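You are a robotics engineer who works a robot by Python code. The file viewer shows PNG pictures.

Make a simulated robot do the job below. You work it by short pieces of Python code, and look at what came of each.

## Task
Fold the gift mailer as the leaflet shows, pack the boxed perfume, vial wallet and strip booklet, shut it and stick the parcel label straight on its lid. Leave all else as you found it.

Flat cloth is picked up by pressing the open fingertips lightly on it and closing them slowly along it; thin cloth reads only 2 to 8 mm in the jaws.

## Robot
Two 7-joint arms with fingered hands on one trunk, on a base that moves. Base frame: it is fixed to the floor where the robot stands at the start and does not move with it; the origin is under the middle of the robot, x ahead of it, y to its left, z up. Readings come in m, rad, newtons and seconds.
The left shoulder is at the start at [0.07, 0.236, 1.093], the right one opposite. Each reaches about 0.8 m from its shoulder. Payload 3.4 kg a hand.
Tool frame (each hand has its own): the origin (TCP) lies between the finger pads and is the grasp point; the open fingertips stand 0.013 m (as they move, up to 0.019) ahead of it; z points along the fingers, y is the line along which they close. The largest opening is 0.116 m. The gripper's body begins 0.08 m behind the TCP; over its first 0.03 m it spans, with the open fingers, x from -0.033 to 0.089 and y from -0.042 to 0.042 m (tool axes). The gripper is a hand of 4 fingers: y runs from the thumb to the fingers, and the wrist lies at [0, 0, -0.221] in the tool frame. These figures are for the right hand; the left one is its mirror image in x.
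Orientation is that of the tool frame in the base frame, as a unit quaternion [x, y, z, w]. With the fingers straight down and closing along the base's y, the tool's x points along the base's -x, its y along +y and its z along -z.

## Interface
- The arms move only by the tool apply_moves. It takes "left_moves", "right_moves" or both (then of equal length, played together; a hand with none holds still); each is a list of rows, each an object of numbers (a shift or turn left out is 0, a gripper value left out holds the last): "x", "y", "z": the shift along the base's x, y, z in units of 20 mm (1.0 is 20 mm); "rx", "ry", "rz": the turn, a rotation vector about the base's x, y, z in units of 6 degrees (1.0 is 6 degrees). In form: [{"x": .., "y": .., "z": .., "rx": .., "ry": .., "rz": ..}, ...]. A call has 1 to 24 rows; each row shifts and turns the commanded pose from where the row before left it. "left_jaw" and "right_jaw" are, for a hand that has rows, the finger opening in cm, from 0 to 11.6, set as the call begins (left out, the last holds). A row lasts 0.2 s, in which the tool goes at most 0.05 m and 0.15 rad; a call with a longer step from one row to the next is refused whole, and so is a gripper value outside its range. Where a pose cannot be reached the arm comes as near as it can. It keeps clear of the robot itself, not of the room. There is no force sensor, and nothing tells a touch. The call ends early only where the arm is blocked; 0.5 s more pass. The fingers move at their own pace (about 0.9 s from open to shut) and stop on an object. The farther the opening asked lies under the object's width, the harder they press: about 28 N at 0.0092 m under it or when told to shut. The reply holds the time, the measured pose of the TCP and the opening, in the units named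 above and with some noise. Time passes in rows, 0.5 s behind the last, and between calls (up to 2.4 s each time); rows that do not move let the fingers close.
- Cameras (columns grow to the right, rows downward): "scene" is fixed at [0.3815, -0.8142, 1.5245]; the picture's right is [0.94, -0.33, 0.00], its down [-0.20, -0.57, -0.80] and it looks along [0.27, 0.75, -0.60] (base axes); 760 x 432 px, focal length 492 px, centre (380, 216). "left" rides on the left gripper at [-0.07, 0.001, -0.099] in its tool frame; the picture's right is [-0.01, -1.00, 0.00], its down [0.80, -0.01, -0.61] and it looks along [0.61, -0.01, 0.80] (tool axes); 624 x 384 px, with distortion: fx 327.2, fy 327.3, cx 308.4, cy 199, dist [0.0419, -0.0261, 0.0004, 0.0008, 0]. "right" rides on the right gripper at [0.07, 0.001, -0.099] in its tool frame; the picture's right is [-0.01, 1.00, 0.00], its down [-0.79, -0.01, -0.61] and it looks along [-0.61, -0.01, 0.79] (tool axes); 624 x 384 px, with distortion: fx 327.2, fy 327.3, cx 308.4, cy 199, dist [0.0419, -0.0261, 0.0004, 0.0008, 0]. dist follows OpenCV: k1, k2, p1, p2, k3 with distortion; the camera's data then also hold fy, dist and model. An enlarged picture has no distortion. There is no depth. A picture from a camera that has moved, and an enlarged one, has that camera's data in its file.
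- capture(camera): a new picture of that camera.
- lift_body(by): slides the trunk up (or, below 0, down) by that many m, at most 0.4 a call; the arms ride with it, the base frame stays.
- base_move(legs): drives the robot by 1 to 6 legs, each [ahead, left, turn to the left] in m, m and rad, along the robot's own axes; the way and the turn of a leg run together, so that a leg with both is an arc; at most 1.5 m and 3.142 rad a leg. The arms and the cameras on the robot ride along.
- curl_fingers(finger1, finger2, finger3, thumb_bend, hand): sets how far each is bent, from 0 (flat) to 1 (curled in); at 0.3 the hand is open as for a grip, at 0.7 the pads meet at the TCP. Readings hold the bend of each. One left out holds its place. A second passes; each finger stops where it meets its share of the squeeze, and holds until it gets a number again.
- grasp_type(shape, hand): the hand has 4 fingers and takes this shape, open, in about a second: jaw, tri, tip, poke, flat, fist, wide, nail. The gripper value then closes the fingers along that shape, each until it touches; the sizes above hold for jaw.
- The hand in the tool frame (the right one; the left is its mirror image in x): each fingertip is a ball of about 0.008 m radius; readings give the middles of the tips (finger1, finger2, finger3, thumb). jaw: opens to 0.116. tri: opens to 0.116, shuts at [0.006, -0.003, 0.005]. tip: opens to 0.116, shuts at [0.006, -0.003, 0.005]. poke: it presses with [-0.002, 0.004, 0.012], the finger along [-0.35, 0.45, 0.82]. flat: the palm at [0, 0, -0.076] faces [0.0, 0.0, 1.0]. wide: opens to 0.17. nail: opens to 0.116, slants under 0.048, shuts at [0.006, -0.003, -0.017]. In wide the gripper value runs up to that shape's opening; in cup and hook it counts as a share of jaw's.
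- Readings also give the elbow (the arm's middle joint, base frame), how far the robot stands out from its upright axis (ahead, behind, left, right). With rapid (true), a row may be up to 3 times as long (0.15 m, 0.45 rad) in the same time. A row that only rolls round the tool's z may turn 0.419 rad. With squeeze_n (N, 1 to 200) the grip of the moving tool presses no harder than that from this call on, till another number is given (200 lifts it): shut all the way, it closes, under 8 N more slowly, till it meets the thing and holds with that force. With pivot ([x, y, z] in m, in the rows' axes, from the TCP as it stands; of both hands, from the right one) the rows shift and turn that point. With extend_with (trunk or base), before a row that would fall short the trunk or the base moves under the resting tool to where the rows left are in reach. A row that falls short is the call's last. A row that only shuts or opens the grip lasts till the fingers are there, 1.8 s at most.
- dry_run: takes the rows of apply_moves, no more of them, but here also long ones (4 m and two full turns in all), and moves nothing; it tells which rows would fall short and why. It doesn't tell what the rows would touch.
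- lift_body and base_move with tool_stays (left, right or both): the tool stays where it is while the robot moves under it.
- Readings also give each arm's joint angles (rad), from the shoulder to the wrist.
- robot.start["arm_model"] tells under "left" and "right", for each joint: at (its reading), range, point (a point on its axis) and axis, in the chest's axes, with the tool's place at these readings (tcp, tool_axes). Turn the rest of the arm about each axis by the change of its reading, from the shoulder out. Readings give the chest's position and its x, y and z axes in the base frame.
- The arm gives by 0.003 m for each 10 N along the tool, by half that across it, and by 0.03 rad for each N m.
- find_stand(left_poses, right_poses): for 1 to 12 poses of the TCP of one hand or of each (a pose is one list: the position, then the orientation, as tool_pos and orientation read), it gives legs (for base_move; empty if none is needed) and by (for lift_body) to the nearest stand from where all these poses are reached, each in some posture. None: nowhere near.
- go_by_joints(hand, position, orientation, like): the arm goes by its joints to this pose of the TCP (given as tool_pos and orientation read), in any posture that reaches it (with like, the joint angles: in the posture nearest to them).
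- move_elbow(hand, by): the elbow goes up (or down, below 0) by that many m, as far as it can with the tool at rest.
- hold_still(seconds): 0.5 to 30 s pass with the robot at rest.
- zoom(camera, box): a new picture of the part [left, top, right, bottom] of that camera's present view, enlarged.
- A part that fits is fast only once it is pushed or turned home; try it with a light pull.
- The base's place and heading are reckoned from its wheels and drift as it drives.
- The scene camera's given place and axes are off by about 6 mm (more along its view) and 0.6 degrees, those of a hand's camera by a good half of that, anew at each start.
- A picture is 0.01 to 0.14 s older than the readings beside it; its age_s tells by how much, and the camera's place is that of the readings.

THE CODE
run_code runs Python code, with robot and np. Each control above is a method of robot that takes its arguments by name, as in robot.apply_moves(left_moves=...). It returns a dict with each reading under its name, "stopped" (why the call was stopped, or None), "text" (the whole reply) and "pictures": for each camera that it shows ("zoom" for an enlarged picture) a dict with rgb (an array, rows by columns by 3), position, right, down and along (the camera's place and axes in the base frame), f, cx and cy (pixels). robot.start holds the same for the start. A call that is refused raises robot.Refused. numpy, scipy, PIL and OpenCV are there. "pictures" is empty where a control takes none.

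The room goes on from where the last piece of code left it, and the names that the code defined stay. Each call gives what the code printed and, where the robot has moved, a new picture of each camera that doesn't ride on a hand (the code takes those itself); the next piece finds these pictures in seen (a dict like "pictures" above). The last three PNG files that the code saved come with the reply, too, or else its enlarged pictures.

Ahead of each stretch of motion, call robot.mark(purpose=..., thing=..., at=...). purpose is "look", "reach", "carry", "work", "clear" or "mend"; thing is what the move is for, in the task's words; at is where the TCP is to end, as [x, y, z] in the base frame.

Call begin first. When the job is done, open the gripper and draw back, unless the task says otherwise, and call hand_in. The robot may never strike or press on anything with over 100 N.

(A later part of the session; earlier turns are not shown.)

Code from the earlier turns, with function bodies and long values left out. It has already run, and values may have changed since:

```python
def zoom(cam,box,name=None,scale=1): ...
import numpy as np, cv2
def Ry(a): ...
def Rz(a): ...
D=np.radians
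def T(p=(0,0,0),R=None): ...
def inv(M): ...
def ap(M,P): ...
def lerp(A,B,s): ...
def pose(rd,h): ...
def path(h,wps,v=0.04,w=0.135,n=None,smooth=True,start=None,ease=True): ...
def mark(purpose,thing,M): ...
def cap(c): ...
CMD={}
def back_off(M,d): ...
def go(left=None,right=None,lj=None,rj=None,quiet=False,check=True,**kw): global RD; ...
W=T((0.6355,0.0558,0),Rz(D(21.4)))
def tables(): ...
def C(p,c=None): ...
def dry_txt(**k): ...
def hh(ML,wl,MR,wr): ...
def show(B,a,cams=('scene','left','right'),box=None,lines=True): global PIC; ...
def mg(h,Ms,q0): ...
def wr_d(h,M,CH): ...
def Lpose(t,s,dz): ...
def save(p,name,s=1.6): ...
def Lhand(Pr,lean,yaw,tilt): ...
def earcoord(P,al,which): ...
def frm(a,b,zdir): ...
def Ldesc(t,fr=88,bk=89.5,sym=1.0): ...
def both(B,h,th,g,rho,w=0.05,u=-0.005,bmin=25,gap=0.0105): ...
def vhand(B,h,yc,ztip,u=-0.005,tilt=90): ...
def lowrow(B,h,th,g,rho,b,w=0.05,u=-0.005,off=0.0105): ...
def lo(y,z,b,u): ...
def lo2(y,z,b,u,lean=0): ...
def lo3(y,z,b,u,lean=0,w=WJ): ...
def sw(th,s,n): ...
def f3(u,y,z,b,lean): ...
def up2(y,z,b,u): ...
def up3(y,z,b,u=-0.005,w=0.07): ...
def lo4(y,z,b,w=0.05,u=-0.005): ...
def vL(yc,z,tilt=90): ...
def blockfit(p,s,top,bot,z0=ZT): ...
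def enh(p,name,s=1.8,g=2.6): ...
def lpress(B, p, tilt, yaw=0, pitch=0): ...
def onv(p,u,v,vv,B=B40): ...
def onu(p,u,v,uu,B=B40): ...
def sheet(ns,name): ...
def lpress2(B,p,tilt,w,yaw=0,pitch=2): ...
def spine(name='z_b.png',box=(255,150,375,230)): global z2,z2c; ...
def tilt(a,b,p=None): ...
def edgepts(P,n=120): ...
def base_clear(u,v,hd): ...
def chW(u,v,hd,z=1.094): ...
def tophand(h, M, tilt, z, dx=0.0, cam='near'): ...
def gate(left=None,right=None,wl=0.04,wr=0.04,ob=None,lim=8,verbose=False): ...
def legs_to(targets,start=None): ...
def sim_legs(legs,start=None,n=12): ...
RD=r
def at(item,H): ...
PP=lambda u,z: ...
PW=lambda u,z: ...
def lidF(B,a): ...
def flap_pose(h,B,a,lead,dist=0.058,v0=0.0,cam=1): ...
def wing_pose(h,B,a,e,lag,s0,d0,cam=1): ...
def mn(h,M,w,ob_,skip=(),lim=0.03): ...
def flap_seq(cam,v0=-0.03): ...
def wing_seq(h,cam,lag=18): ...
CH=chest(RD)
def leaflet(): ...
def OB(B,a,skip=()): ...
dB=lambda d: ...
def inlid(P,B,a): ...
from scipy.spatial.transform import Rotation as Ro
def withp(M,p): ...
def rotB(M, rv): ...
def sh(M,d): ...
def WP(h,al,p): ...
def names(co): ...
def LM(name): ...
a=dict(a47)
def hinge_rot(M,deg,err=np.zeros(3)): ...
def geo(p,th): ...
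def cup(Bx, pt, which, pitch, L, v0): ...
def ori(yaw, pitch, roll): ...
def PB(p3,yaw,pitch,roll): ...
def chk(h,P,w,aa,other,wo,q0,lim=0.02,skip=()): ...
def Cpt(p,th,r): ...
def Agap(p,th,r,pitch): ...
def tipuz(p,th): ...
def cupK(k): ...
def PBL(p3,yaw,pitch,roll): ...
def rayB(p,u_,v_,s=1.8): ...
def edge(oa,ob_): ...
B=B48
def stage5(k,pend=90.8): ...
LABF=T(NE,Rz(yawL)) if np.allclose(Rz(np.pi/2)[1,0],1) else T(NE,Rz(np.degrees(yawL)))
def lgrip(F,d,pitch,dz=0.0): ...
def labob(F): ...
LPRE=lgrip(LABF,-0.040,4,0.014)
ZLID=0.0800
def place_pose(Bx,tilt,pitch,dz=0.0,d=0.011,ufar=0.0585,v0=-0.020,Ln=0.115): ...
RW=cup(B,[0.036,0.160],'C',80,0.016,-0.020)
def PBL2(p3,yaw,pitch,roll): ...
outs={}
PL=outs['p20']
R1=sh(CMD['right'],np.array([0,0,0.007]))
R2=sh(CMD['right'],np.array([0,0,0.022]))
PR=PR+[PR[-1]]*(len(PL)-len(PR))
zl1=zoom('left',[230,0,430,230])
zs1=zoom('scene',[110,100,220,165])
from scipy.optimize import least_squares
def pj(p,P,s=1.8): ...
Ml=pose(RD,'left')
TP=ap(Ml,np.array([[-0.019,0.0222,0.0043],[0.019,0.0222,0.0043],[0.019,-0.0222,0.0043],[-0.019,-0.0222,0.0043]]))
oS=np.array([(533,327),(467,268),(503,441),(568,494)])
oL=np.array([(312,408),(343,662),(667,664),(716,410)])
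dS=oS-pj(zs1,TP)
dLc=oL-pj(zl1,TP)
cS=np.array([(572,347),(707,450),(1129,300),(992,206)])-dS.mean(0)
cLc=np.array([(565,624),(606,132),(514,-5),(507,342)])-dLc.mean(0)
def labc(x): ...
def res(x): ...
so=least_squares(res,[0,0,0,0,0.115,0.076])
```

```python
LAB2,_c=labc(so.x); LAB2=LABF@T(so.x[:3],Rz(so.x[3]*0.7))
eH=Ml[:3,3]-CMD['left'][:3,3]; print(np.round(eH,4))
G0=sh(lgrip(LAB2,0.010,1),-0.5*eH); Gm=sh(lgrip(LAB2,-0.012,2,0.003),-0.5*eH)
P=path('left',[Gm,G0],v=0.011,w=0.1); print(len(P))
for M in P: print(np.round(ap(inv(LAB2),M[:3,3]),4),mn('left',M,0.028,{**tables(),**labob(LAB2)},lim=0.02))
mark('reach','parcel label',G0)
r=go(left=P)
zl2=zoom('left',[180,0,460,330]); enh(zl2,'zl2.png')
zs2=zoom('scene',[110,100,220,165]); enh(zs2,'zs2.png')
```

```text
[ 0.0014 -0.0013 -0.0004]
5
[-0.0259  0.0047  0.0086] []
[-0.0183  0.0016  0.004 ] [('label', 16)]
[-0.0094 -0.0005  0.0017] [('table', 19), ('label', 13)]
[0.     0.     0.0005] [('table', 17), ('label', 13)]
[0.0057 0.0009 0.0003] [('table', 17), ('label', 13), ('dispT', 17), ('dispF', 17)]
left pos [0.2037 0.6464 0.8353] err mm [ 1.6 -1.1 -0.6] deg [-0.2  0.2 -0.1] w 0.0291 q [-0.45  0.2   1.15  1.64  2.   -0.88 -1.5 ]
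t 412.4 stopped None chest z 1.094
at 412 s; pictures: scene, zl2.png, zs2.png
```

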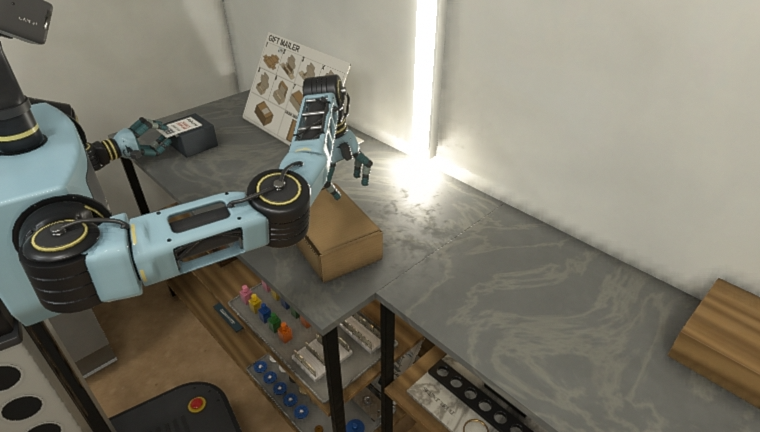

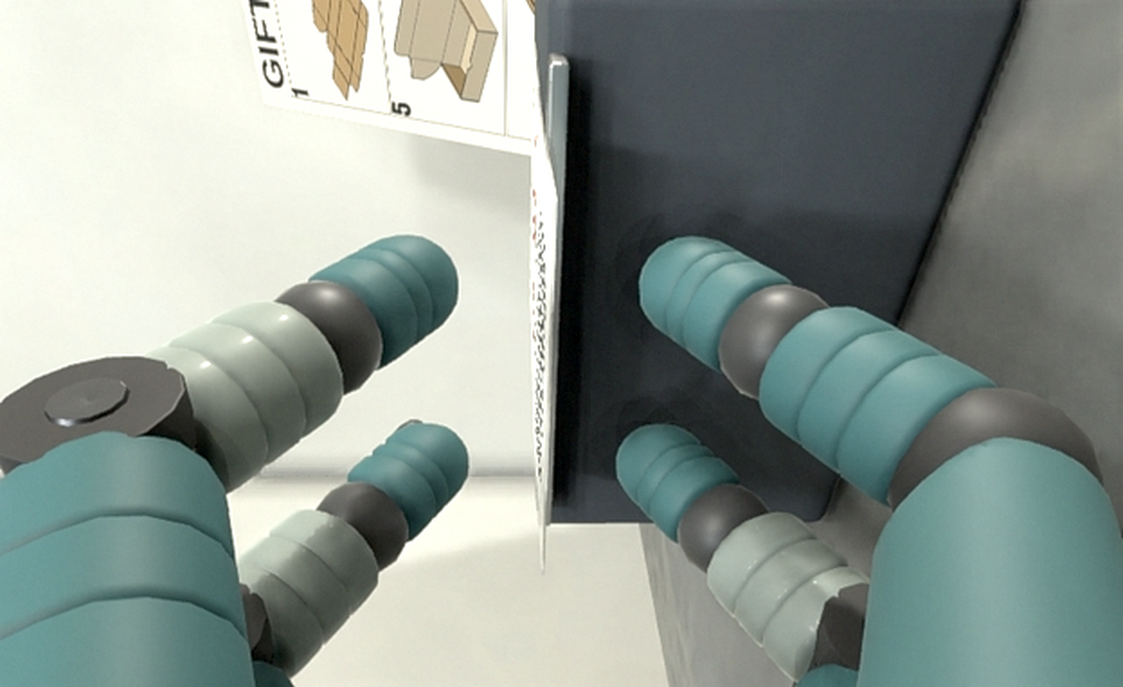

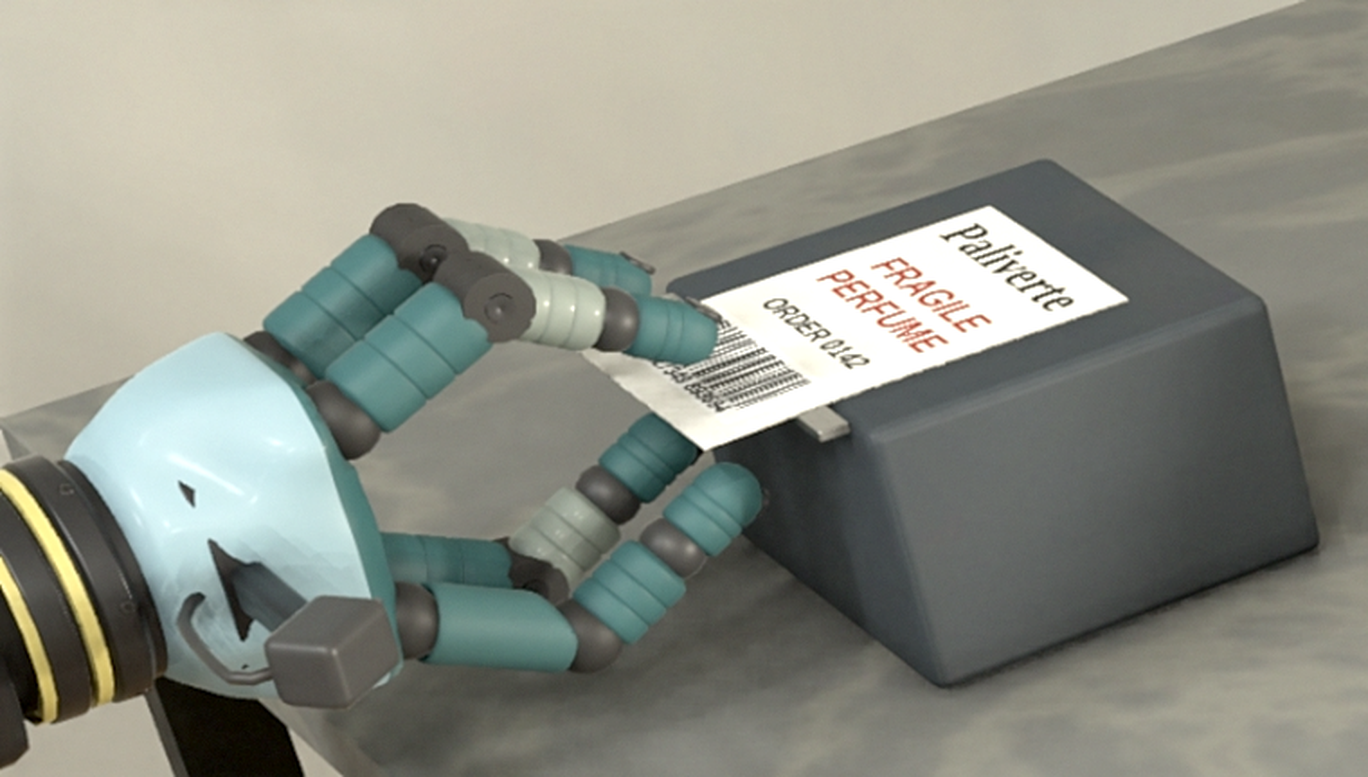

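```python
mark('reach','parcel label',G0)
r=go(left=[G0]*3,lj=0,squeeze_n=10)
print(RD['left_fingertips'])
UP=sh(lgrip(LAB2,0.004,1,0.035),-0.5*eH)
P=[lerp(G0,UP,k) for k in (0.1,0.28,0.52,0.8,1.0)]
mark('carry','parcel label',UP)
r=go(left=P)
print(RD['left_fingertips'])
zl2=zoom('left',[180,0,460,330]); enh(zl2,'zl2.png')
zs2=zoom('scene',[110,92,220,157]); enh(zs2,'zs2.png')
```

```text
left pos [0.2041 0.6465 0.8356] err mm [ 2.  -1.  -0.3] deg [ 0.1 -0.1 -0. ] w 0.0 q [-0.44  0.2   1.15  1.63  2.   -0.88 -1.5 ]
t 414.6 stopped None chest z 1.094
[[-0.0186, 0.005, 0.0045], [0.0178, 0.0062, 0.004], [0.0192, -0.0062, 0.0045], [-0.0195, -0.0059, 0.0035]]
left pos [0.1966 0.6439 0.8706] err mm [-0.1 -1.1 -0.3] deg [ 0.1 -0.   0. ] w 0.0 q [-0.52  0.22  1.18  1.74  2.   -0.84 -1.39]
t 416.1 stopped None chest z 1.0937
[[-0.0186, 0.005, 0.0045], [0.0178, 0.0062, 0.004], [0.0192, -0.0062, 0.0045], [-0.0195, -0.0059, 0.0035]]
at 416 s; pictures: scene, zl2.png, zs2.png
```

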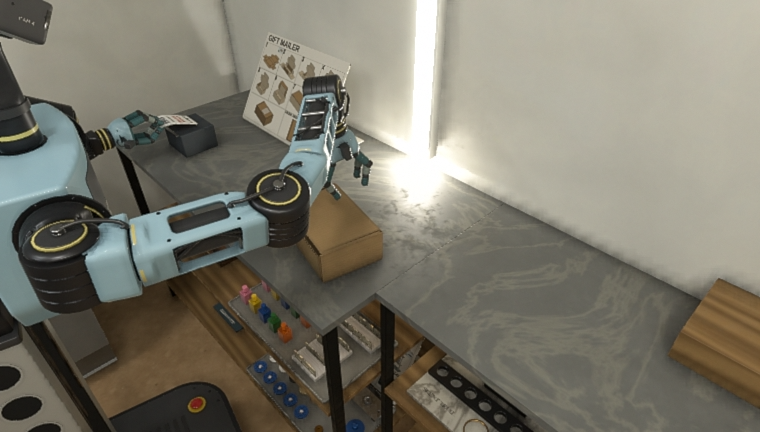

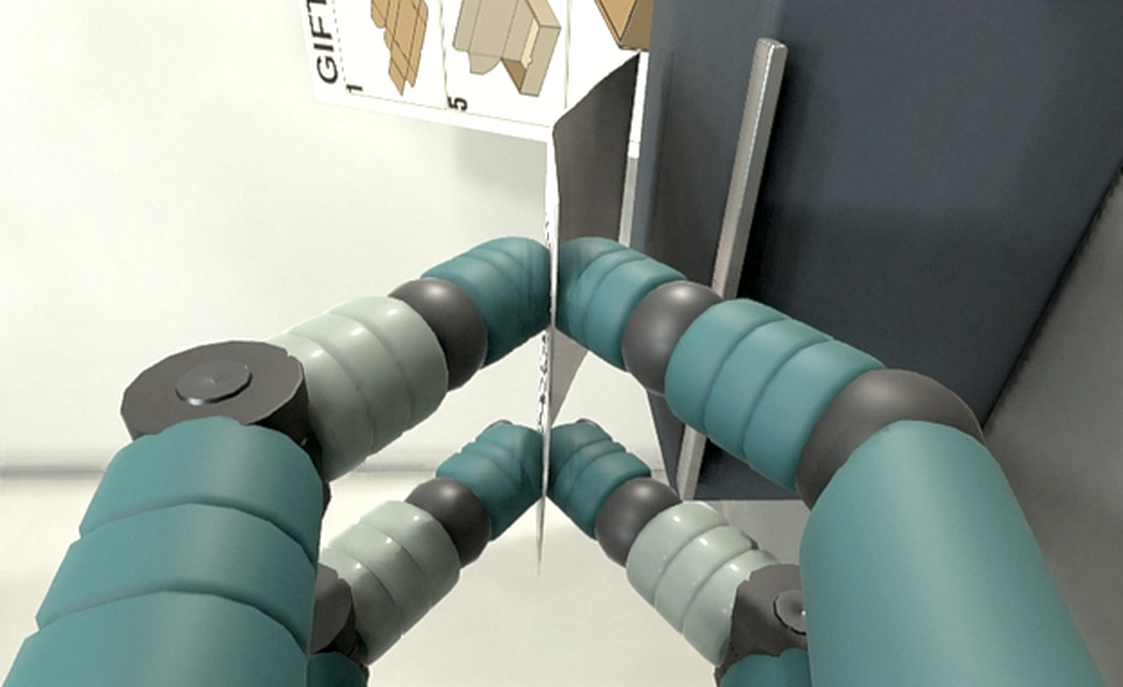

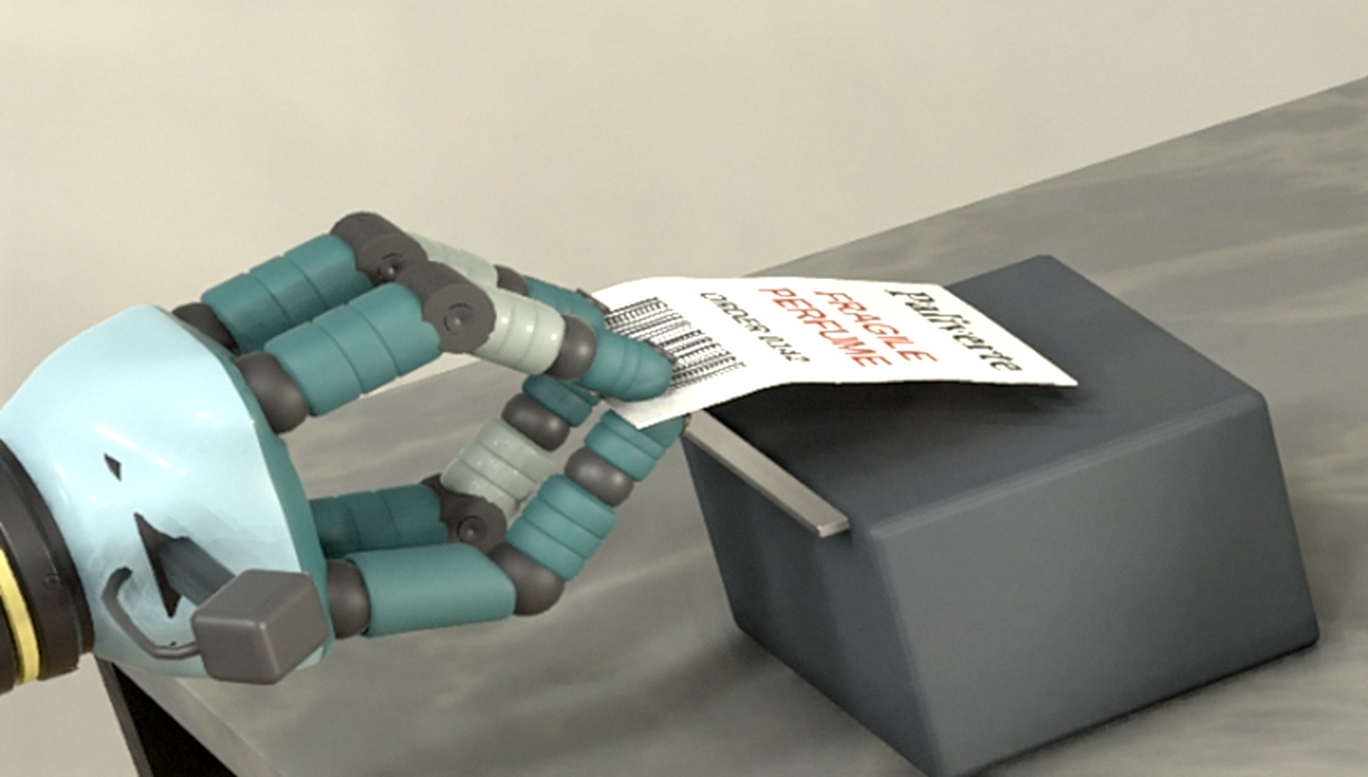

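```python
Ml=pose(RD,'left')
def labpts(Mh,x,Ln=0.1143,Wd=0.0762):
    # x: near edge along tool z, offset along tool x, yaw about tool y, droop of strips 2 and 3 (deg)
    F=Mh@T((x[1],0,x[0]),Ry(x[2])); P_=[np.zeros(3)]
    for an in (0,x[3],x[4]): P_.append(P_[-1]+Ln/3*np.array([0,-np.sin(D(an)),np.cos(D(an))]))
    P_=np.array(P_); return ap(F,P_+[Wd/2,0,0]),ap(F,P_-[Wd/2,0,0])   # left edge, right edge
oS_=np.array([(640,428),(1077,385),(941,284)])-dS.mean(0)
kL=zl2['f']/zl1['f']; oL_=np.array([(639,53),(539,577)])-dLc.mean(0)*kL
def res(x):
    Le,Ri=labpts(Ml,x); return np.r_[((pj(zs2,np.array([Ri[0],Ri[3],Le[3]]))-oS_)/3.5).ravel(),((pj(zl2,np.array([Ri[3],Le[0]]))-oL_)/5).ravel(),(x[4]-x[3]-5)/2]
so2=least_squares(res,[-0.006,0,0,18,23]); print(np.round(so2.x,4),np.degrees(so2.x[2]),np.round(so2.fun,1))
Le,Ri=labpts(Ml,so2.x); print(np.round(ap(inv(LAB2),Le),4)); print(np.round(pj(zs2,Ri)+dS.mean(0)))
XL=so2.x.copy()
for pit in (4,6,8,10):
    M=lgrip(B,0,pit); Le,Ri=labpts(M,XL); far=ap(inv(B),(Le[3]+Ri[3])/2)
    M2=lgrip(B@T((0.0585-far[0],-0.02,ZLID-far[2])),0,pit); print(pit,np.round(far,4),mn('left',M2,0,OB(B,a),lim=0.02))
```

```text
[-7.30000e-03 -2.00000e-04  1.50000e-03  1.64394e+01  2.15597e+01] 0.08590143295837009 [-1.  -0.2  1.4 -1.1 -0.6  0.7  0.7 -0.2  1.1 -0.1  0.1]
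[[-0.0083  0.0378  0.0351]
 [ 0.0298  0.0379  0.0345]
 [ 0.0662  0.038   0.0231]
 [ 0.1014  0.0381  0.0085]]
[[ 637.  427.]
 [ 788.  379.]
 [ 938.  374.]
 [1082.  381.]]
4 [ 0.0968 -0.0001 -0.0316] [('front', -8), ('lid', -5), ('flap', -5)]
6 [ 0.0956 -0.0001 -0.035 ] [('front', -8), ('lid', -1), ('flap', -1)]
8 [ 0.0944 -0.0001 -0.0383] [('front', -4), ('lid', 2), ('flap', 2)]
10 [ 0.093  -0.0001 -0.0416] [('front', 1), ('lid', 6), ('flap', 6)]
at 416 s; pictures: none, as the robot has not moved
```

```python
def hover(Bx,pit,dz,ufar=0.058,v0=-0.020):
    M=lgrip(Bx,0,pit); Le,Ri=labpts(M,XL); far=ap(inv(Bx),(Le[3]+Ri[3])/2)
    return lgrip(Bx@T((ufar-far[0],v0-far[1],ZLID+dz-far[2])),0,pit)
PRE=hover(B,12,0.013); print(np.round(ap(inv(B),PRE[:3,3]),4))
U0=CMD['left'].copy()
d1=lerp(U0,PRE,0.2); d1[:3,3]=ap(B,[-0.175,0.53,0.128]); d2=lerp(U0,PRE,0.55); d2[:3,3]=ap(B,[-0.055,0.33,0.142]); d3=lerp(U0,PRE,0.88); d3[:3,3]=ap(B,[-0.032,0.14,0.148])
PCa=path('left',[d1,d2,d3,PRE],v=0.038,w=0.12)
m,qs=mg('left',PCa,np.array(RD['left_joint angles']))
for i,M in enumerate(PCa):
    Le,Ri=labpts(M,XL)
    print(i,np.round(ap(inv(B),M[:3,3]),3),m[i],np.round(qs[i],2),round(float(wr_d('left',M,CH)),3),'far',np.round(ap(inv(W),Le[3]),3),mn('left',M,0,{**OB(B,a),**{k:v for k,v in labob(LAB2).items() if k!='label'}},lim=0.03),hh(M,0,RW,0.0)[0])
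print(len(PCa),dry_txt(left=PCa))
print(dry_txt(left=PCa[1::2]+[PRE,place_pose(B,12,35),back_off(place_pose(B,12,35),0.06)]))
```

```text
[-0.0374 -0.0199  0.1386]
0 [-0.233  0.62   0.114] j2:0.49 [-0.24  0.09  1.31  1.79  1.67 -1.06 -1.28] 0.406 far [-0.085  0.732  0.847] [('dispT', 26)] 571
1 [-0.213  0.589  0.12 ] j2:0.43 [-0.27  0.03  1.24  1.91  1.62 -1.   -1.23] 0.38 far [-0.07   0.697  0.852] [('dispT', 23), ('dispF', 27)] 535
2 [-0.193  0.558  0.125] j2:0.40 [-0.34 -0.    1.13  2.02  1.59 -0.89 -1.17] 0.356 far [-0.055  0.661  0.856] [('dispT', 20), ('dispF', 24)] 499
3 [-0.173  0.526  0.128] j2:0.39 [-0.43 -0.01  1.    2.12  1.54 -0.76 -1.1 ] 0.334 far [-0.041  0.626  0.858] [] 464
4 [-0.152  0.496  0.131] j4:0.32 [-0.5   0.01  0.87  2.19  1.45 -0.64 -1.  ] 0.316 far [-0.025  0.591  0.86 ] [] 429
5 [-0.13   0.465  0.134] j4:0.26 [-0.54  0.05  0.74  2.25  1.29 -0.53 -0.84] 0.301 far [-0.009  0.556  0.862] [] 394
6 [-0.109  0.435  0.136] j4:0.22 [-0.54  0.1   0.62  2.3   1.04 -0.46 -0.63] 0.291 far [0.007 0.521 0.863] [] 359
7 [-0.089  0.403  0.138] j4:0.19 [-0.52  0.13  0.5   2.32  0.76 -0.44 -0.39] 0.283 far [0.022 0.485 0.864] [] 324
8 [-0.071  0.371  0.14 ] j4:0.17 [-0.49  0.15  0.38  2.35  0.48 -0.46 -0.15] 0.278 far [0.035 0.449 0.865] [] 291
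9 [-0.057  0.336  0.142] j4:0.15 [-0.45  0.19  0.25  2.36  0.2  -0.49  0.08] 0.274 far [0.043 0.411 0.865] [] 259
10 [-0.048  0.3    0.143] j4:0.14 [-0.42  0.24  0.11  2.38 -0.05 -0.55  0.31] 0.27 far [0.045 0.372 0.866] [] 230
11 [-0.041  0.263  0.145] j4:0.13 [-0.37  0.31 -0.05  2.38 -0.27 -0.63  0.52] 0.268 far [0.046 0.333 0.866] [] 200
12 [-0.037  0.226  0.146] j4:0.13 [-0.28  0.39 -0.21  2.38 -0.43 -0.75  0.69] 0.27 far [0.044 0.294 0.866] [] 168
13 [-0.034  0.189  0.147] j4:0.15 [-0.17  0.43 -0.38  2.36 -0.53 -0.87  0.8 ] 0.274 far [0.04  0.256 0.866] [] 138
14 [-0.032  0.151  0.148] j4:0.19 [-0.07  0.42 -0.54  2.33 -0.61 -0.97  0.85] 0.283 far [0.035 0.217 0.865] [('outL', 29), ('spL', 29)] 114
15 [-0.032  0.114  0.148] j4:0.24 [ 0.02  0.36 -0.67  2.28 -0.68 -1.05  0.87] 0.295 far [0.03  0.18  0.864] [('front', 27), ('lid', 26), ('flap', 26), ('wingL', 29), ('outL', 30), ('spL', 28), ('inL', 28)] 87
16 [-0.032  0.077  0.146] j4:0.30 [ 0.09  0.28 -0.77  2.21 -0.74 -1.11  0.89] 0.312 far [0.023 0.142 0.862] [('front', 26), ('lid', 25), ('flap', 25), ('wingL', 29), ('outL', 30), ('spL', 27), ('inL', 27)] 56
17 [-0.033  0.039  0.144] j4:0.38 [ 0.15  0.2  -0.87  2.13 -0.8  -1.17  0.92] 0.331 far [0.016 0.105 0.859] [('front', 23), ('lid', 23), ('flap', 24)] 35
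18 [-0.035  0.002  0.141] j4:0.48 [ 0.21  0.13 -0.96  2.04 -0.85 -1.22  0.97] 0.353 far [0.007 0.068 0.856] [('front', 21), ('lid', 21), ('flap', 22)] 37
19 [-0.037 -0.02   0.139] j2:0.48 [ 0.25  0.08 -1.02  1.97 -0.87 -1.26  1.  ] 0.367 far [0.001 0.046 0.854] [('front', 19), ('lid', 20), ('flap', 21)] 37
20 every row is in reach
every row is in reach
at 416 s; pictures: scene
```

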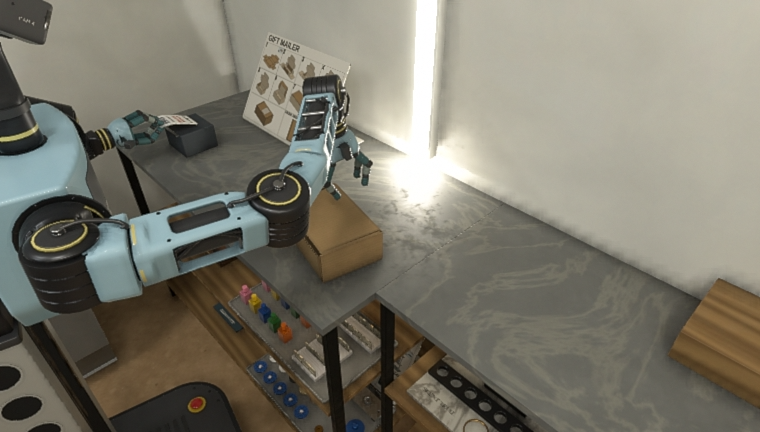

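```python
PRE=hover(B,12,0.020)
d1=lerp(U0,PRE,0.15); d1[:3,3]=ap(B,[-0.188,0.53,0.137]); d2=lerp(U0,PRE,0.55); d2[:3,3]=ap(B,[-0.055,0.33,0.148]); d3=lerp(U0,PRE,0.88); d3[:3,3]=ap(B,[-0.030,0.14,0.154])
PCa=path('left',[d1,d2,d3,PRE],v=0.035,w=0.12)
print(len(PCa),dry_txt(left=PCa),round(min(float(wr_d('left',M,CH)) for M in PCa),3),min(hh(M,0,RW,0.0)[0] for M in PCa))
Rs=[CMD['right']]*len(PCa)
if len(PCa)<=24 and dry_txt(left=PCa).startswith('every') and gate(left=PCa,right=Rs,wl=0,wr=0.0):
    mark('carry','parcel label',PRE)
    r=go(left=PCa,right=Rs,rj=0.0)
    print(RD['left_fingertips'],RD['right_fingertips'])
    zr3=zoom('right',[0,0,420,300]); enh(zr3,'zr3.png')
    zl3=zoom('left',[180,0,560,330]); enh(zl3,'zl3.png')
    zs3=zoom('scene',[270,170,400,285]); enh(zs3,'zs3.png')
```

```text
22 every row is in reach 0.266 29
left pos [0.5345 0.0421 0.9061] err mm [ 0.3 -0.6 -0. ] deg [0.2 0.1 0.1] w 0.0 q [ 0.32  0.1  -1.06  1.99  2.31  1.33 -2.13]
right pos [0.6126 0.0589 0.924 ] err mm [-0.5 -0.2 -2. ] deg [-0.3  0.1 -0.2] w 0.0 q [ 1.52  0.16 -1.31  1.14  1.27 -1.68  0.96]
t 422.1 stopped None chest z 1.0933
[[-0.0186, 0.005, 0.0045], [0.0178, 0.0062, 0.004], [0.0186, -0.005, 0.0046], [-0.0189, -0.007, 0.0039]] [[0.0195, 0.0062, 0.0049], [-0.0189, 0.0037, 0.0044], [-0.0195, -0.0068, 0.004], [0.0173, -0.0054, 0.0051]]
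at 422 s; pictures: scene, zr3.png, zl3.png, zs3.png
```

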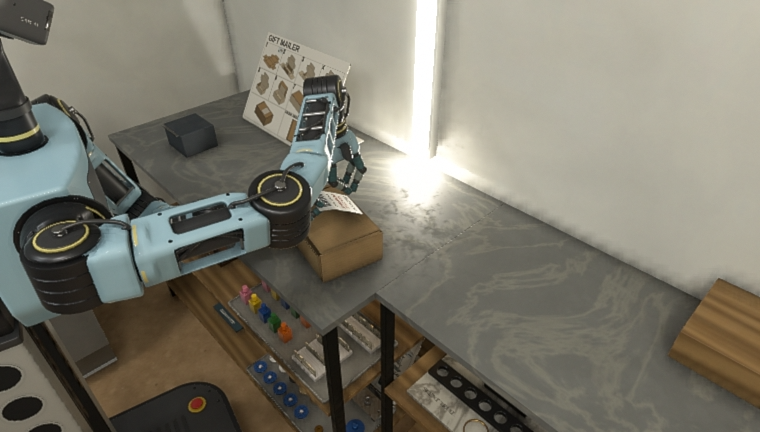

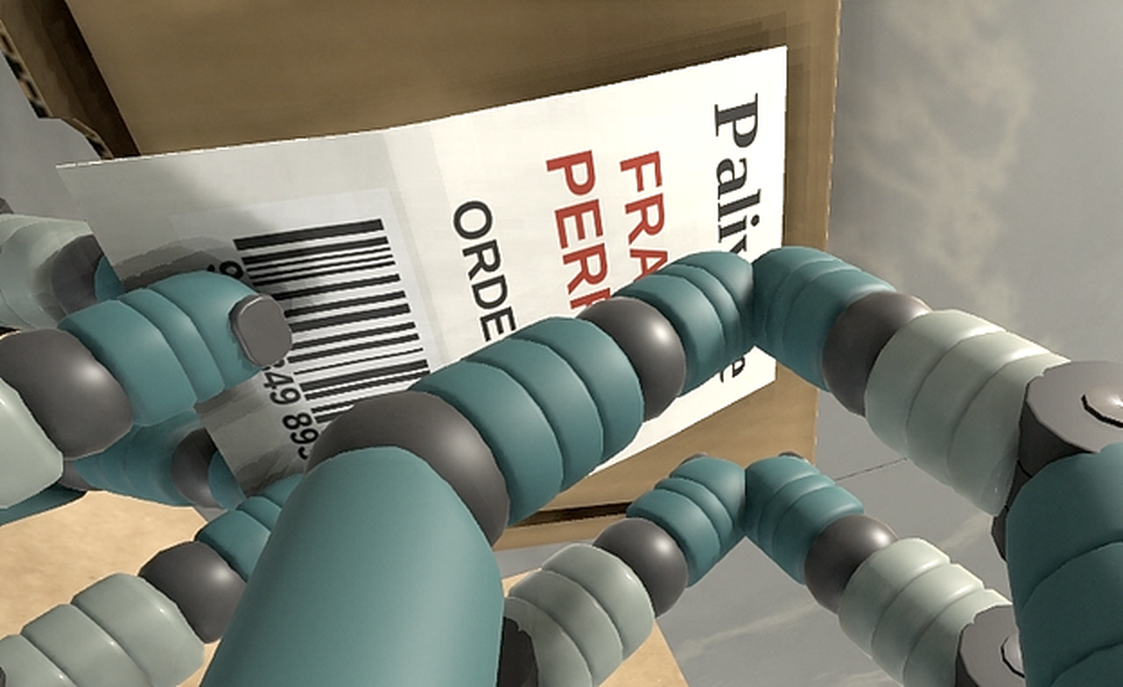

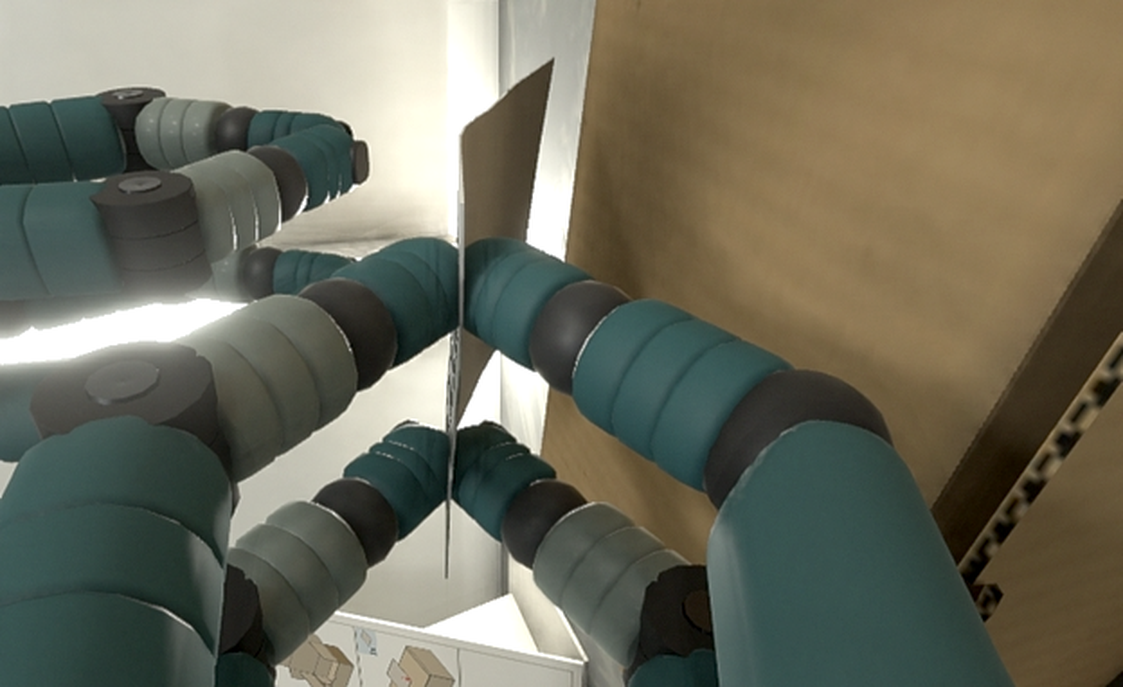

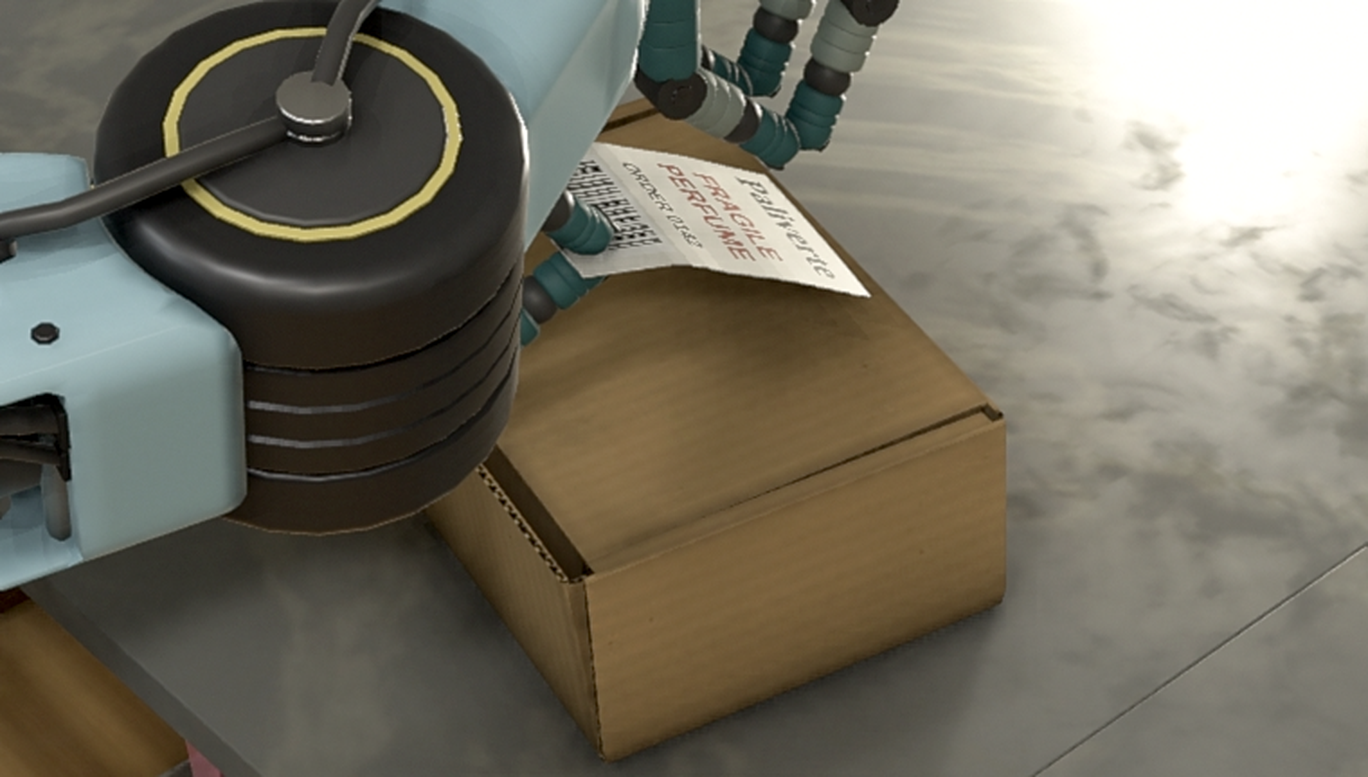

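```python
def camadj(p,x):
    R_=Ro.from_rotvec(x[:3]).as_matrix(); return {**p,'position':np.array(p['position'])+x[3:6],'right':R_@np.array(p['right']),'down':R_@np.array(p['down']),'along':R_@np.array(p['along'])}
def dline(p,P0,P1,pts):
    q=pj(p,np.array([P0,P1])); d=q[1]-q[0]; nn=np.array([-d[1],d[0]])/np.linalg.norm(d); return (np.array(pts,float)-q[0])@nn
UB,UF,ZB,ZF,VLd=0.0778,-0.0695,0.0805,0.0795,0.1052
bk=ap(B,np.array([[UB,0.05,ZB],[UB,-0.1,ZB]])); fr=ap(B,np.array([[UF,0.03,ZF],[UF,-0.06,ZF]])); rt=ap(B,np.array([[0.07,-VLd,ZB],[-0.06,-VLd,ZF]]))
Ml=pose(RD,'left')
zs3c=C(zs3,'scene')
def res(x,out=False):
    cs,cr,cl_=camadj(zs3c,x[0:6]),camadj(zr3,x[6:12]),camadj(zl3,x[12:18])
    Mh=Ml.copy(); Mh[:3,3]+=x[18:21]; Mh[:3,:3]=Ro.from_rotvec(x[21:24]).as_matrix()@Ml[:3,:3]
    cl_=camadj(cl_,np.r_[x[21:24],x[18:21]+np.cross(x[21:24],np.array(zl3['position'])-Ml[:3,3])])
    xl=np.r_[XL[:3],x[24:26]]; Le,Ri=labpts(Mh,xl)
    r_=[(pj(cs,np.array([Le[3],Ri[3],Ri[0]]))-[(768,176),(871,296),(582,277)]).ravel()/2,
        (pj(cs,ap(B,np.array([[0.077,-VLd,ZB],[0.077,VLd,ZB],[UF,-VLd,ZF],[-0.0757,-0.1155,0.001],[0.0757,-0.1155,0.001]])))-[(989,404),(657,110),(590,565),(603,760),(1003,602)]).ravel()/4,
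        (pj(cr,np.array([Le[3],Ri[3],Le[0]]))-[(786,46),(775,380),(57,166)]).ravel()/2,
        dline(cr,*bk,[(841,0),(813,460)])/2,dline(cr,*fr,[(65,0),(138,152)])/4,dline(cr,*rt,[(520,515),(630,503)])/3,
        (pj(cl_,np.array([Ri[3],Le[0]]))-[(553,59),(447,578)]).ravel()/3,dline(cl_,*bk,[(596,0),(540,455)])/2,dline(cl_,*fr,[(1123,197),(930,510)])/4,
        x[0:3]/0.003,x[3:6]/0.003,x[6:9]/0.01,x[9:12]/0.004,x[12:15]/0.01,x[15:18]/0.003,x[18:21]/0.003,x[21:24]/0.01,[(x[25]-x[24]-5)/2]]
    if out: return Le,Ri,r_
    return np.concatenate(r_)
so3=least_squares(res,np.r_[np.zeros(24),16,21]); Le,Ri,r_=res(so3.x,True)
print([np.round(x,1).tolist() for x in r_]); print('hand offset (box axes)',np.round(B[:3,:3].T@so3.x[18:21],4),np.round(np.degrees(B[:3,:3].T@so3.x[21:24]),2),so3.x[24:])
Lb,Rb=ap(inv(B),Le),ap(inv(B),Ri); print(np.round(Lb,4)); print(np.round(Rb,4))
print('yaw of far edge',np.degrees(np.arctan2(-(Lb[3,0]-Rb[3,0]),Lb[3,1]-Rb[3,1])),'yaw of long side',np.degrees(np.arctan2(Lb[3,1]-Lb[0,1],Lb[3,0]-Lb[0,0])))
```

```text
[[-3.3, 1.6, -0.3, -0.7, 1.0, -0.3], [-0.5, -0.5, 8.6, -2.1, -1.5, -1.0, -0.7, 2.3, -0.5, -0.0], [-0.6, 0.3, 1.1, 1.4, 0.7, -0.7], [-0.3, 0.5], [-1.4, -1.1], [-0.9, -0.9], [-1.3, -0.8, 0.1, 0.8], [-0.6, -1.1], [0.5, 0.2], [0.2, 0.5, -1.4], [-0.5, 0.2, 0.1], [-0.9, 1.1, -0.2], [0.5, -0.4, -0.8], [-2.1, -0.3, 0.3], [0.8, -0.3, 1.1], [1.3, 1.0, 0.3], [1.8, 1.5, -0.3], [-0.2]]
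hand offset (box axes) [0.0043 0.0022 0.001 ] [ 1.17  0.64 -0.16] [16.64162196 21.16711687]
[[-0.04    0.0194  0.1491]
 [-0.0028  0.0196  0.1407]
 [ 0.0304  0.0201  0.1221]
 [ 0.062   0.0206  0.1008]]
[[-0.04   -0.0568  0.1473]
 [-0.0028 -0.0565  0.1389]
 [ 0.0304 -0.0561  0.1202]
 [ 0.062  -0.0555  0.0989]]
yaw of far edge 0.02114324262943818 yaw of long side 0.6892461419140605
at 422 s; pictures: none, as the robot has not moved
```

```python
def res(x,out=False):
    cs,cr,cl_=camadj(zs3c,x[0:6]),camadj(zr3,x[6:12]),camadj(zl3,x[12:18])
    Mh=Ml.copy(); Mh[:3,3]+=x[18:21]; Mh[:3,:3]=Ro.from_rotvec(x[21:24]).as_matrix()@Ml[:3,:3]
    cl_=camadj(cl_,np.r_[x[21:24],x[18:21]+np.cross(x[21:24],np.array(zl3['position'])-Ml[:3,3])])
    xl=np.r_[XL[:3],x[24:26]]; Le,Ri=labpts(Mh,xl)
    r_=[(pj(cs,np.array([Le[3],Ri[3],Ri[0]]))-[(768,176),(871,296),(582,277)]).ravel()/2,
        (pj(cs,ap(B,np.array([[0.077,-VLd,ZB],[UF,-VLd,ZF],[-0.0757,-0.1155,0.001],[0.0757,-0.1155,0.001]])))-[(989,404),(590,565),(603,760),(1003,602)]).ravel()/4,
        dline(cs,*bk,[(768,166),(900,307)])/2, dline(cs,*fr,[(499,447)])/3,
        (pj(cr,np.array([Le[3],Ri[3],Le[0]]))-[(786,46),(775,380),(57,166)]).ravel()/2,
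        dline(cr,*bk,[(841,0),(813,460)])/2,dline(cr,*fr,[(65,0),(138,152)])/4,dline(cr,*rt,[(520,515),(630,503)])/3,
        (pj(cl_,np.array([Ri[3],Le[0]]))-[(553,59),(447,578)]).ravel()/3,dline(cl_,*bk,[(596,0),(540,455)])/2,dline(cl_,*fr,[(1123,197),(930,510)])/4,
        x[0:3]/0.003,x[3:6]/0.003,x[6:9]/0.01,x[9:12]/0.004,x[12:15]/0.01,x[15:18]/0.003,x[18:21]/0.003,x[21:24]/0.01,[(x[25]-x[24]-5)/2]]
    if out: return Le,Ri,r_
    return np.concatenate(r_)
so3=least_squares(res,np.r_[np.zeros(24),16,21]); Le,Ri,r_=res(so3.x,True)
print([np.round(x,1).tolist() for x in r_]); print('hand offset (box axes)',np.round(B[:3,:3].T@so3.x[18:21],4),np.round(np.degrees(B[:3,:3].T@so3.x[21:24]),2),so3.x[24:])
print('right cam offset',np.round(B[:3,:3].T@so3.x[9:12],4))
Lb,Rb=ap(inv(B),Le),ap(inv(B),Ri); print(np.round(Lb,4)); print(np.round(Rb,4))
print('yaw of far edge',np.degrees(np.arctan2(-(Lb[3,0]-Rb[3,0]),Lb[3,1]-Rb[3,1])),'yaw of long side',np.degrees(np.arctan2(Lb[3,1]-Lb[0,1],Lb[3,0]-Lb[0,0])))
```

```text
[[-1.8, 1.0, 0.6, -1.0, 1.4, -0.7], [0.6, -0.2, -0.7, -1.3, -0.1, 2.0, 0.4, 0.2], [-1.2, 0.4], [0.5], [-1.2, 0.2, 0.4, 0.9, 0.6, -0.7], [0.4, 0.7], [-1.1, -0.8], [-0.4, -0.5], [-1.0, -1.2, 0.4, 1.4], [-0.7, -1.0], [0.8, 0.4], [-0.3, 0.1, 0.8], [0.5, 0.2, 0.5], [-1.0, 0.5, -0.1], [0.0, -0.1, -0.8], [-2.2, -0.4, 0.2], [1.0, -0.0, 1.1], [0.9, 1.3, 0.2], [1.8, 1.3, -0.3], [-0.2]]
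hand offset (box axes) [0.0034 0.0031 0.0007] [ 1.15  0.54 -0.16] [16.42755973 21.0355035 ]
right cam offset [-0.0001 -0.0006 -0.0031]
[[-0.041   0.0204  0.1488]
 [-0.0038  0.0206  0.1405]
 [ 0.0295  0.021   0.122 ]
 [ 0.0612  0.0216  0.1009]]
[[-0.0409 -0.0558  0.147 ]
 [-0.0037 -0.0556  0.1386]
 [ 0.0296 -0.0551  0.1201]
 [ 0.0613 -0.0546  0.099 ]]
yaw of far edge 0.02311684965113869 yaw of long side 0.6743140809484796
at 422 s; pictures: none, as the robot has not moved
```

```python
Lc=CMD['left'].copy(); ballc=ap(inv(B),ap(Lc,[0,0,0.004]))
pin_true=(Lb[0]+Rb[0])/2+0.0115*((Lb[1]+Rb[1])-(Lb[0]+Rb[0]))/2/0.0381
offL=ballc-pin_true; print(np.round(ballc,4),np.round(pin_true,4),np.round(offL,4))
UFAR=0.060; ZS=0.0805
def lay(h,ph,dz=0.0):
    h1=h-0.0266*np.sin(D(ph+0.5)); u_=UFAR-0.0266*np.cos(D(ph+0.5))-np.sqrt(0.0761**2-h1**2)
    M=lgrip(B@T(np.array([u_,-0.020,ZS+h+dz])+offL),0,ph)
    R_=Ro.from_rotvec(B[:3,:3]@np.radians([-0.6,0,-0.3])).as_matrix(); M[:3,:3]=R_@M[:3,:3]; return M
hs=[(0.0452,12,0.012),(0.0452,12,0.004),(0.0445,12.5,0),(0.040,15,0),(0.0345,19,0),(0.029,24,0),(0.0245,29,0),(0.022,33,0),(0.021,34.5,0)]
Ls=[lay(*x) for x in hs]
def rpress(u_,z_,pit=80,L=0.016): return cup(B,[u_,z_],'C',pit,L,-0.020)
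zs_=[0.160,0.160,0.159,0.156,0.150,0.140,0.127,0.113,0.101,0.093,0.089,0.088]
Rs=[rpress(np.interp(i,[0,8],[0.036,0.042]),z_) for i,z_ in enumerate(zs_)]
Ls=Ls+[Ls[-1]]*(len(Rs)-len(Ls))
for ML_,MR_ in zip(Ls,Rs): print(np.round(ap(inv(B),ap(ML_,[0,0,0.004]))-offL,4),mn('left',sh(ML_,-B[:3,:3]@offL),0,OB(B,a),lim=0.02)[:2],hh(ML_,0,MR_,0))
print(dry_txt(left=Ls,right=Rs))
print(dry_txt(left=Ls[:9]+[back_off(Ls[-1],0.05),sh(back_off(Ls[-1],0.07),B[:3,:3]@np.array([0.03,0.15,0.03]))]))
```

```text
[-0.0335 -0.0199  0.1448] [-0.0297 -0.0177  0.1454] [-0.0037 -0.0023 -0.0006]
[-0.0311 -0.02    0.1377] [('front', 18), ('lid', 19)] (39, 'f-1+1_1', 'f-1-1_0')
[-0.0311 -0.02    0.1297] [('front', 10), ('lid', 12)] (45, 'f-1+1_1', 'f-1-1_0')
[-0.0316 -0.02    0.125 ] [('front', 6), ('lid', 9)] (48, 'f-1+1_1', 'f-1-1_0')
[-0.0343 -0.02    0.1205] [('front', 4), ('lid', 9)] (50, 'f-1+1_1', 'f-1-1_0')
[-0.0367 -0.02    0.115 ] [('front', 5), ('lid', 8)] (50, 'f-1+1_1', 'f-1-1_0')
[-0.0382 -0.02    0.1095] [('front', 5), ('lid', 7)] (47, 'f-1+1_1', 'f-1-1_0')
[-0.0384 -0.02    0.105 ] [('front', 5), ('lid', 5)] (41, 'f+1+1_1', 'f+1-1_0')
[-0.0379 -0.02    0.1025] [('front', 6), ('lid', 5)] (34, 'f+1+1_1', 'f+1-1_0')
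[-0.0377 -0.02    0.1015] [('front', 6), ('lid', 5)] (31, 'f+1+1_1', 'f+1-1_0')
[-0.0377 -0.02    0.1015] [('front', 6), ('lid', 5)] (28, 'f+1+1_2', 'f+1-1_0')
[-0.0377 -0.02    0.1015] [('front', 6), ('lid', 5)] (27, 'f+1+1_2', 'f+1-1_0')
[-0.0377 -0.02    0.1015] [('front', 6), ('lid', 5)] (27, 'f+1+1_2', 'f+1-1_0')
every row is in reach
every row is in reach
at 422 s; pictures: scene
```

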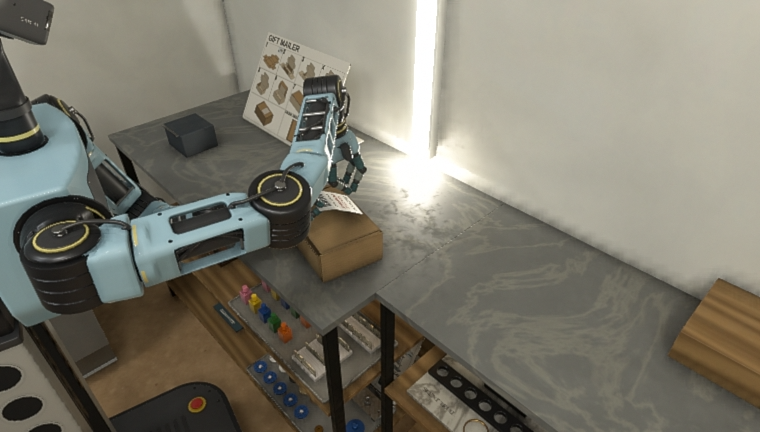

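```python
hs=[(0.0452,12,0.013),(0.0452,12.3,0.005),(0.0450,13.3,0),(0.041,16,0),(0.0355,20,0),(0.030,24.5,0),(0.0255,29,0),(0.023,33,0),(0.022,34.5,0)]
Ls=[lay(*x) for x in hs]
zs_=[0.160,0.159,0.156,0.150,0.141,0.130,0.119,0.110,0.105]
Rs=[rpress(np.interp(i,[0,8],[0.036,0.042]),z_) for i,z_ in enumerate(zs_)]
if gate(left=Ls,right=Rs,wl=0,wr=0):
    mark('carry','parcel label',Ls[-1])
    r=go(left=Ls,right=Rs)
    print(RD['left_fingertips'])
    zr3=zoom('right',[0,0,520,330]); enh(zr3,'zr3.png')
    zl3=zoom('left',[150,0,560,330]); enh(zl3,'zl3.png')
    zs3=zoom('scene',[280,180,400,285]); enh(zs3,'zs3.png')
```

```text
left pos [0.5285 0.0388 0.8646] err mm [ 0.9 -0.1 -0.1] deg [0.1 0.1 0.1] w 0.0 q [ 0.32 -0.03 -0.92  1.97  2.64  1.54 -2.35]
right pos [0.618  0.0599 0.8689] err mm [-0.9 -0.4 -2.1] deg [-0.3  0.1 -0.2] w 0.0 q [ 1.42  0.16 -1.35  1.12  1.21 -1.59  0.95]
t 425.0 stopped None chest z 1.0933
[[-0.0186, 0.005, 0.0045], [0.0178, 0.0062, 0.004], [0.0186, -0.005, 0.0046], [-0.0189, -0.007, 0.0039]]
at 425 s; pictures: scene, zr3.png, zl3.png, zs3.png
```

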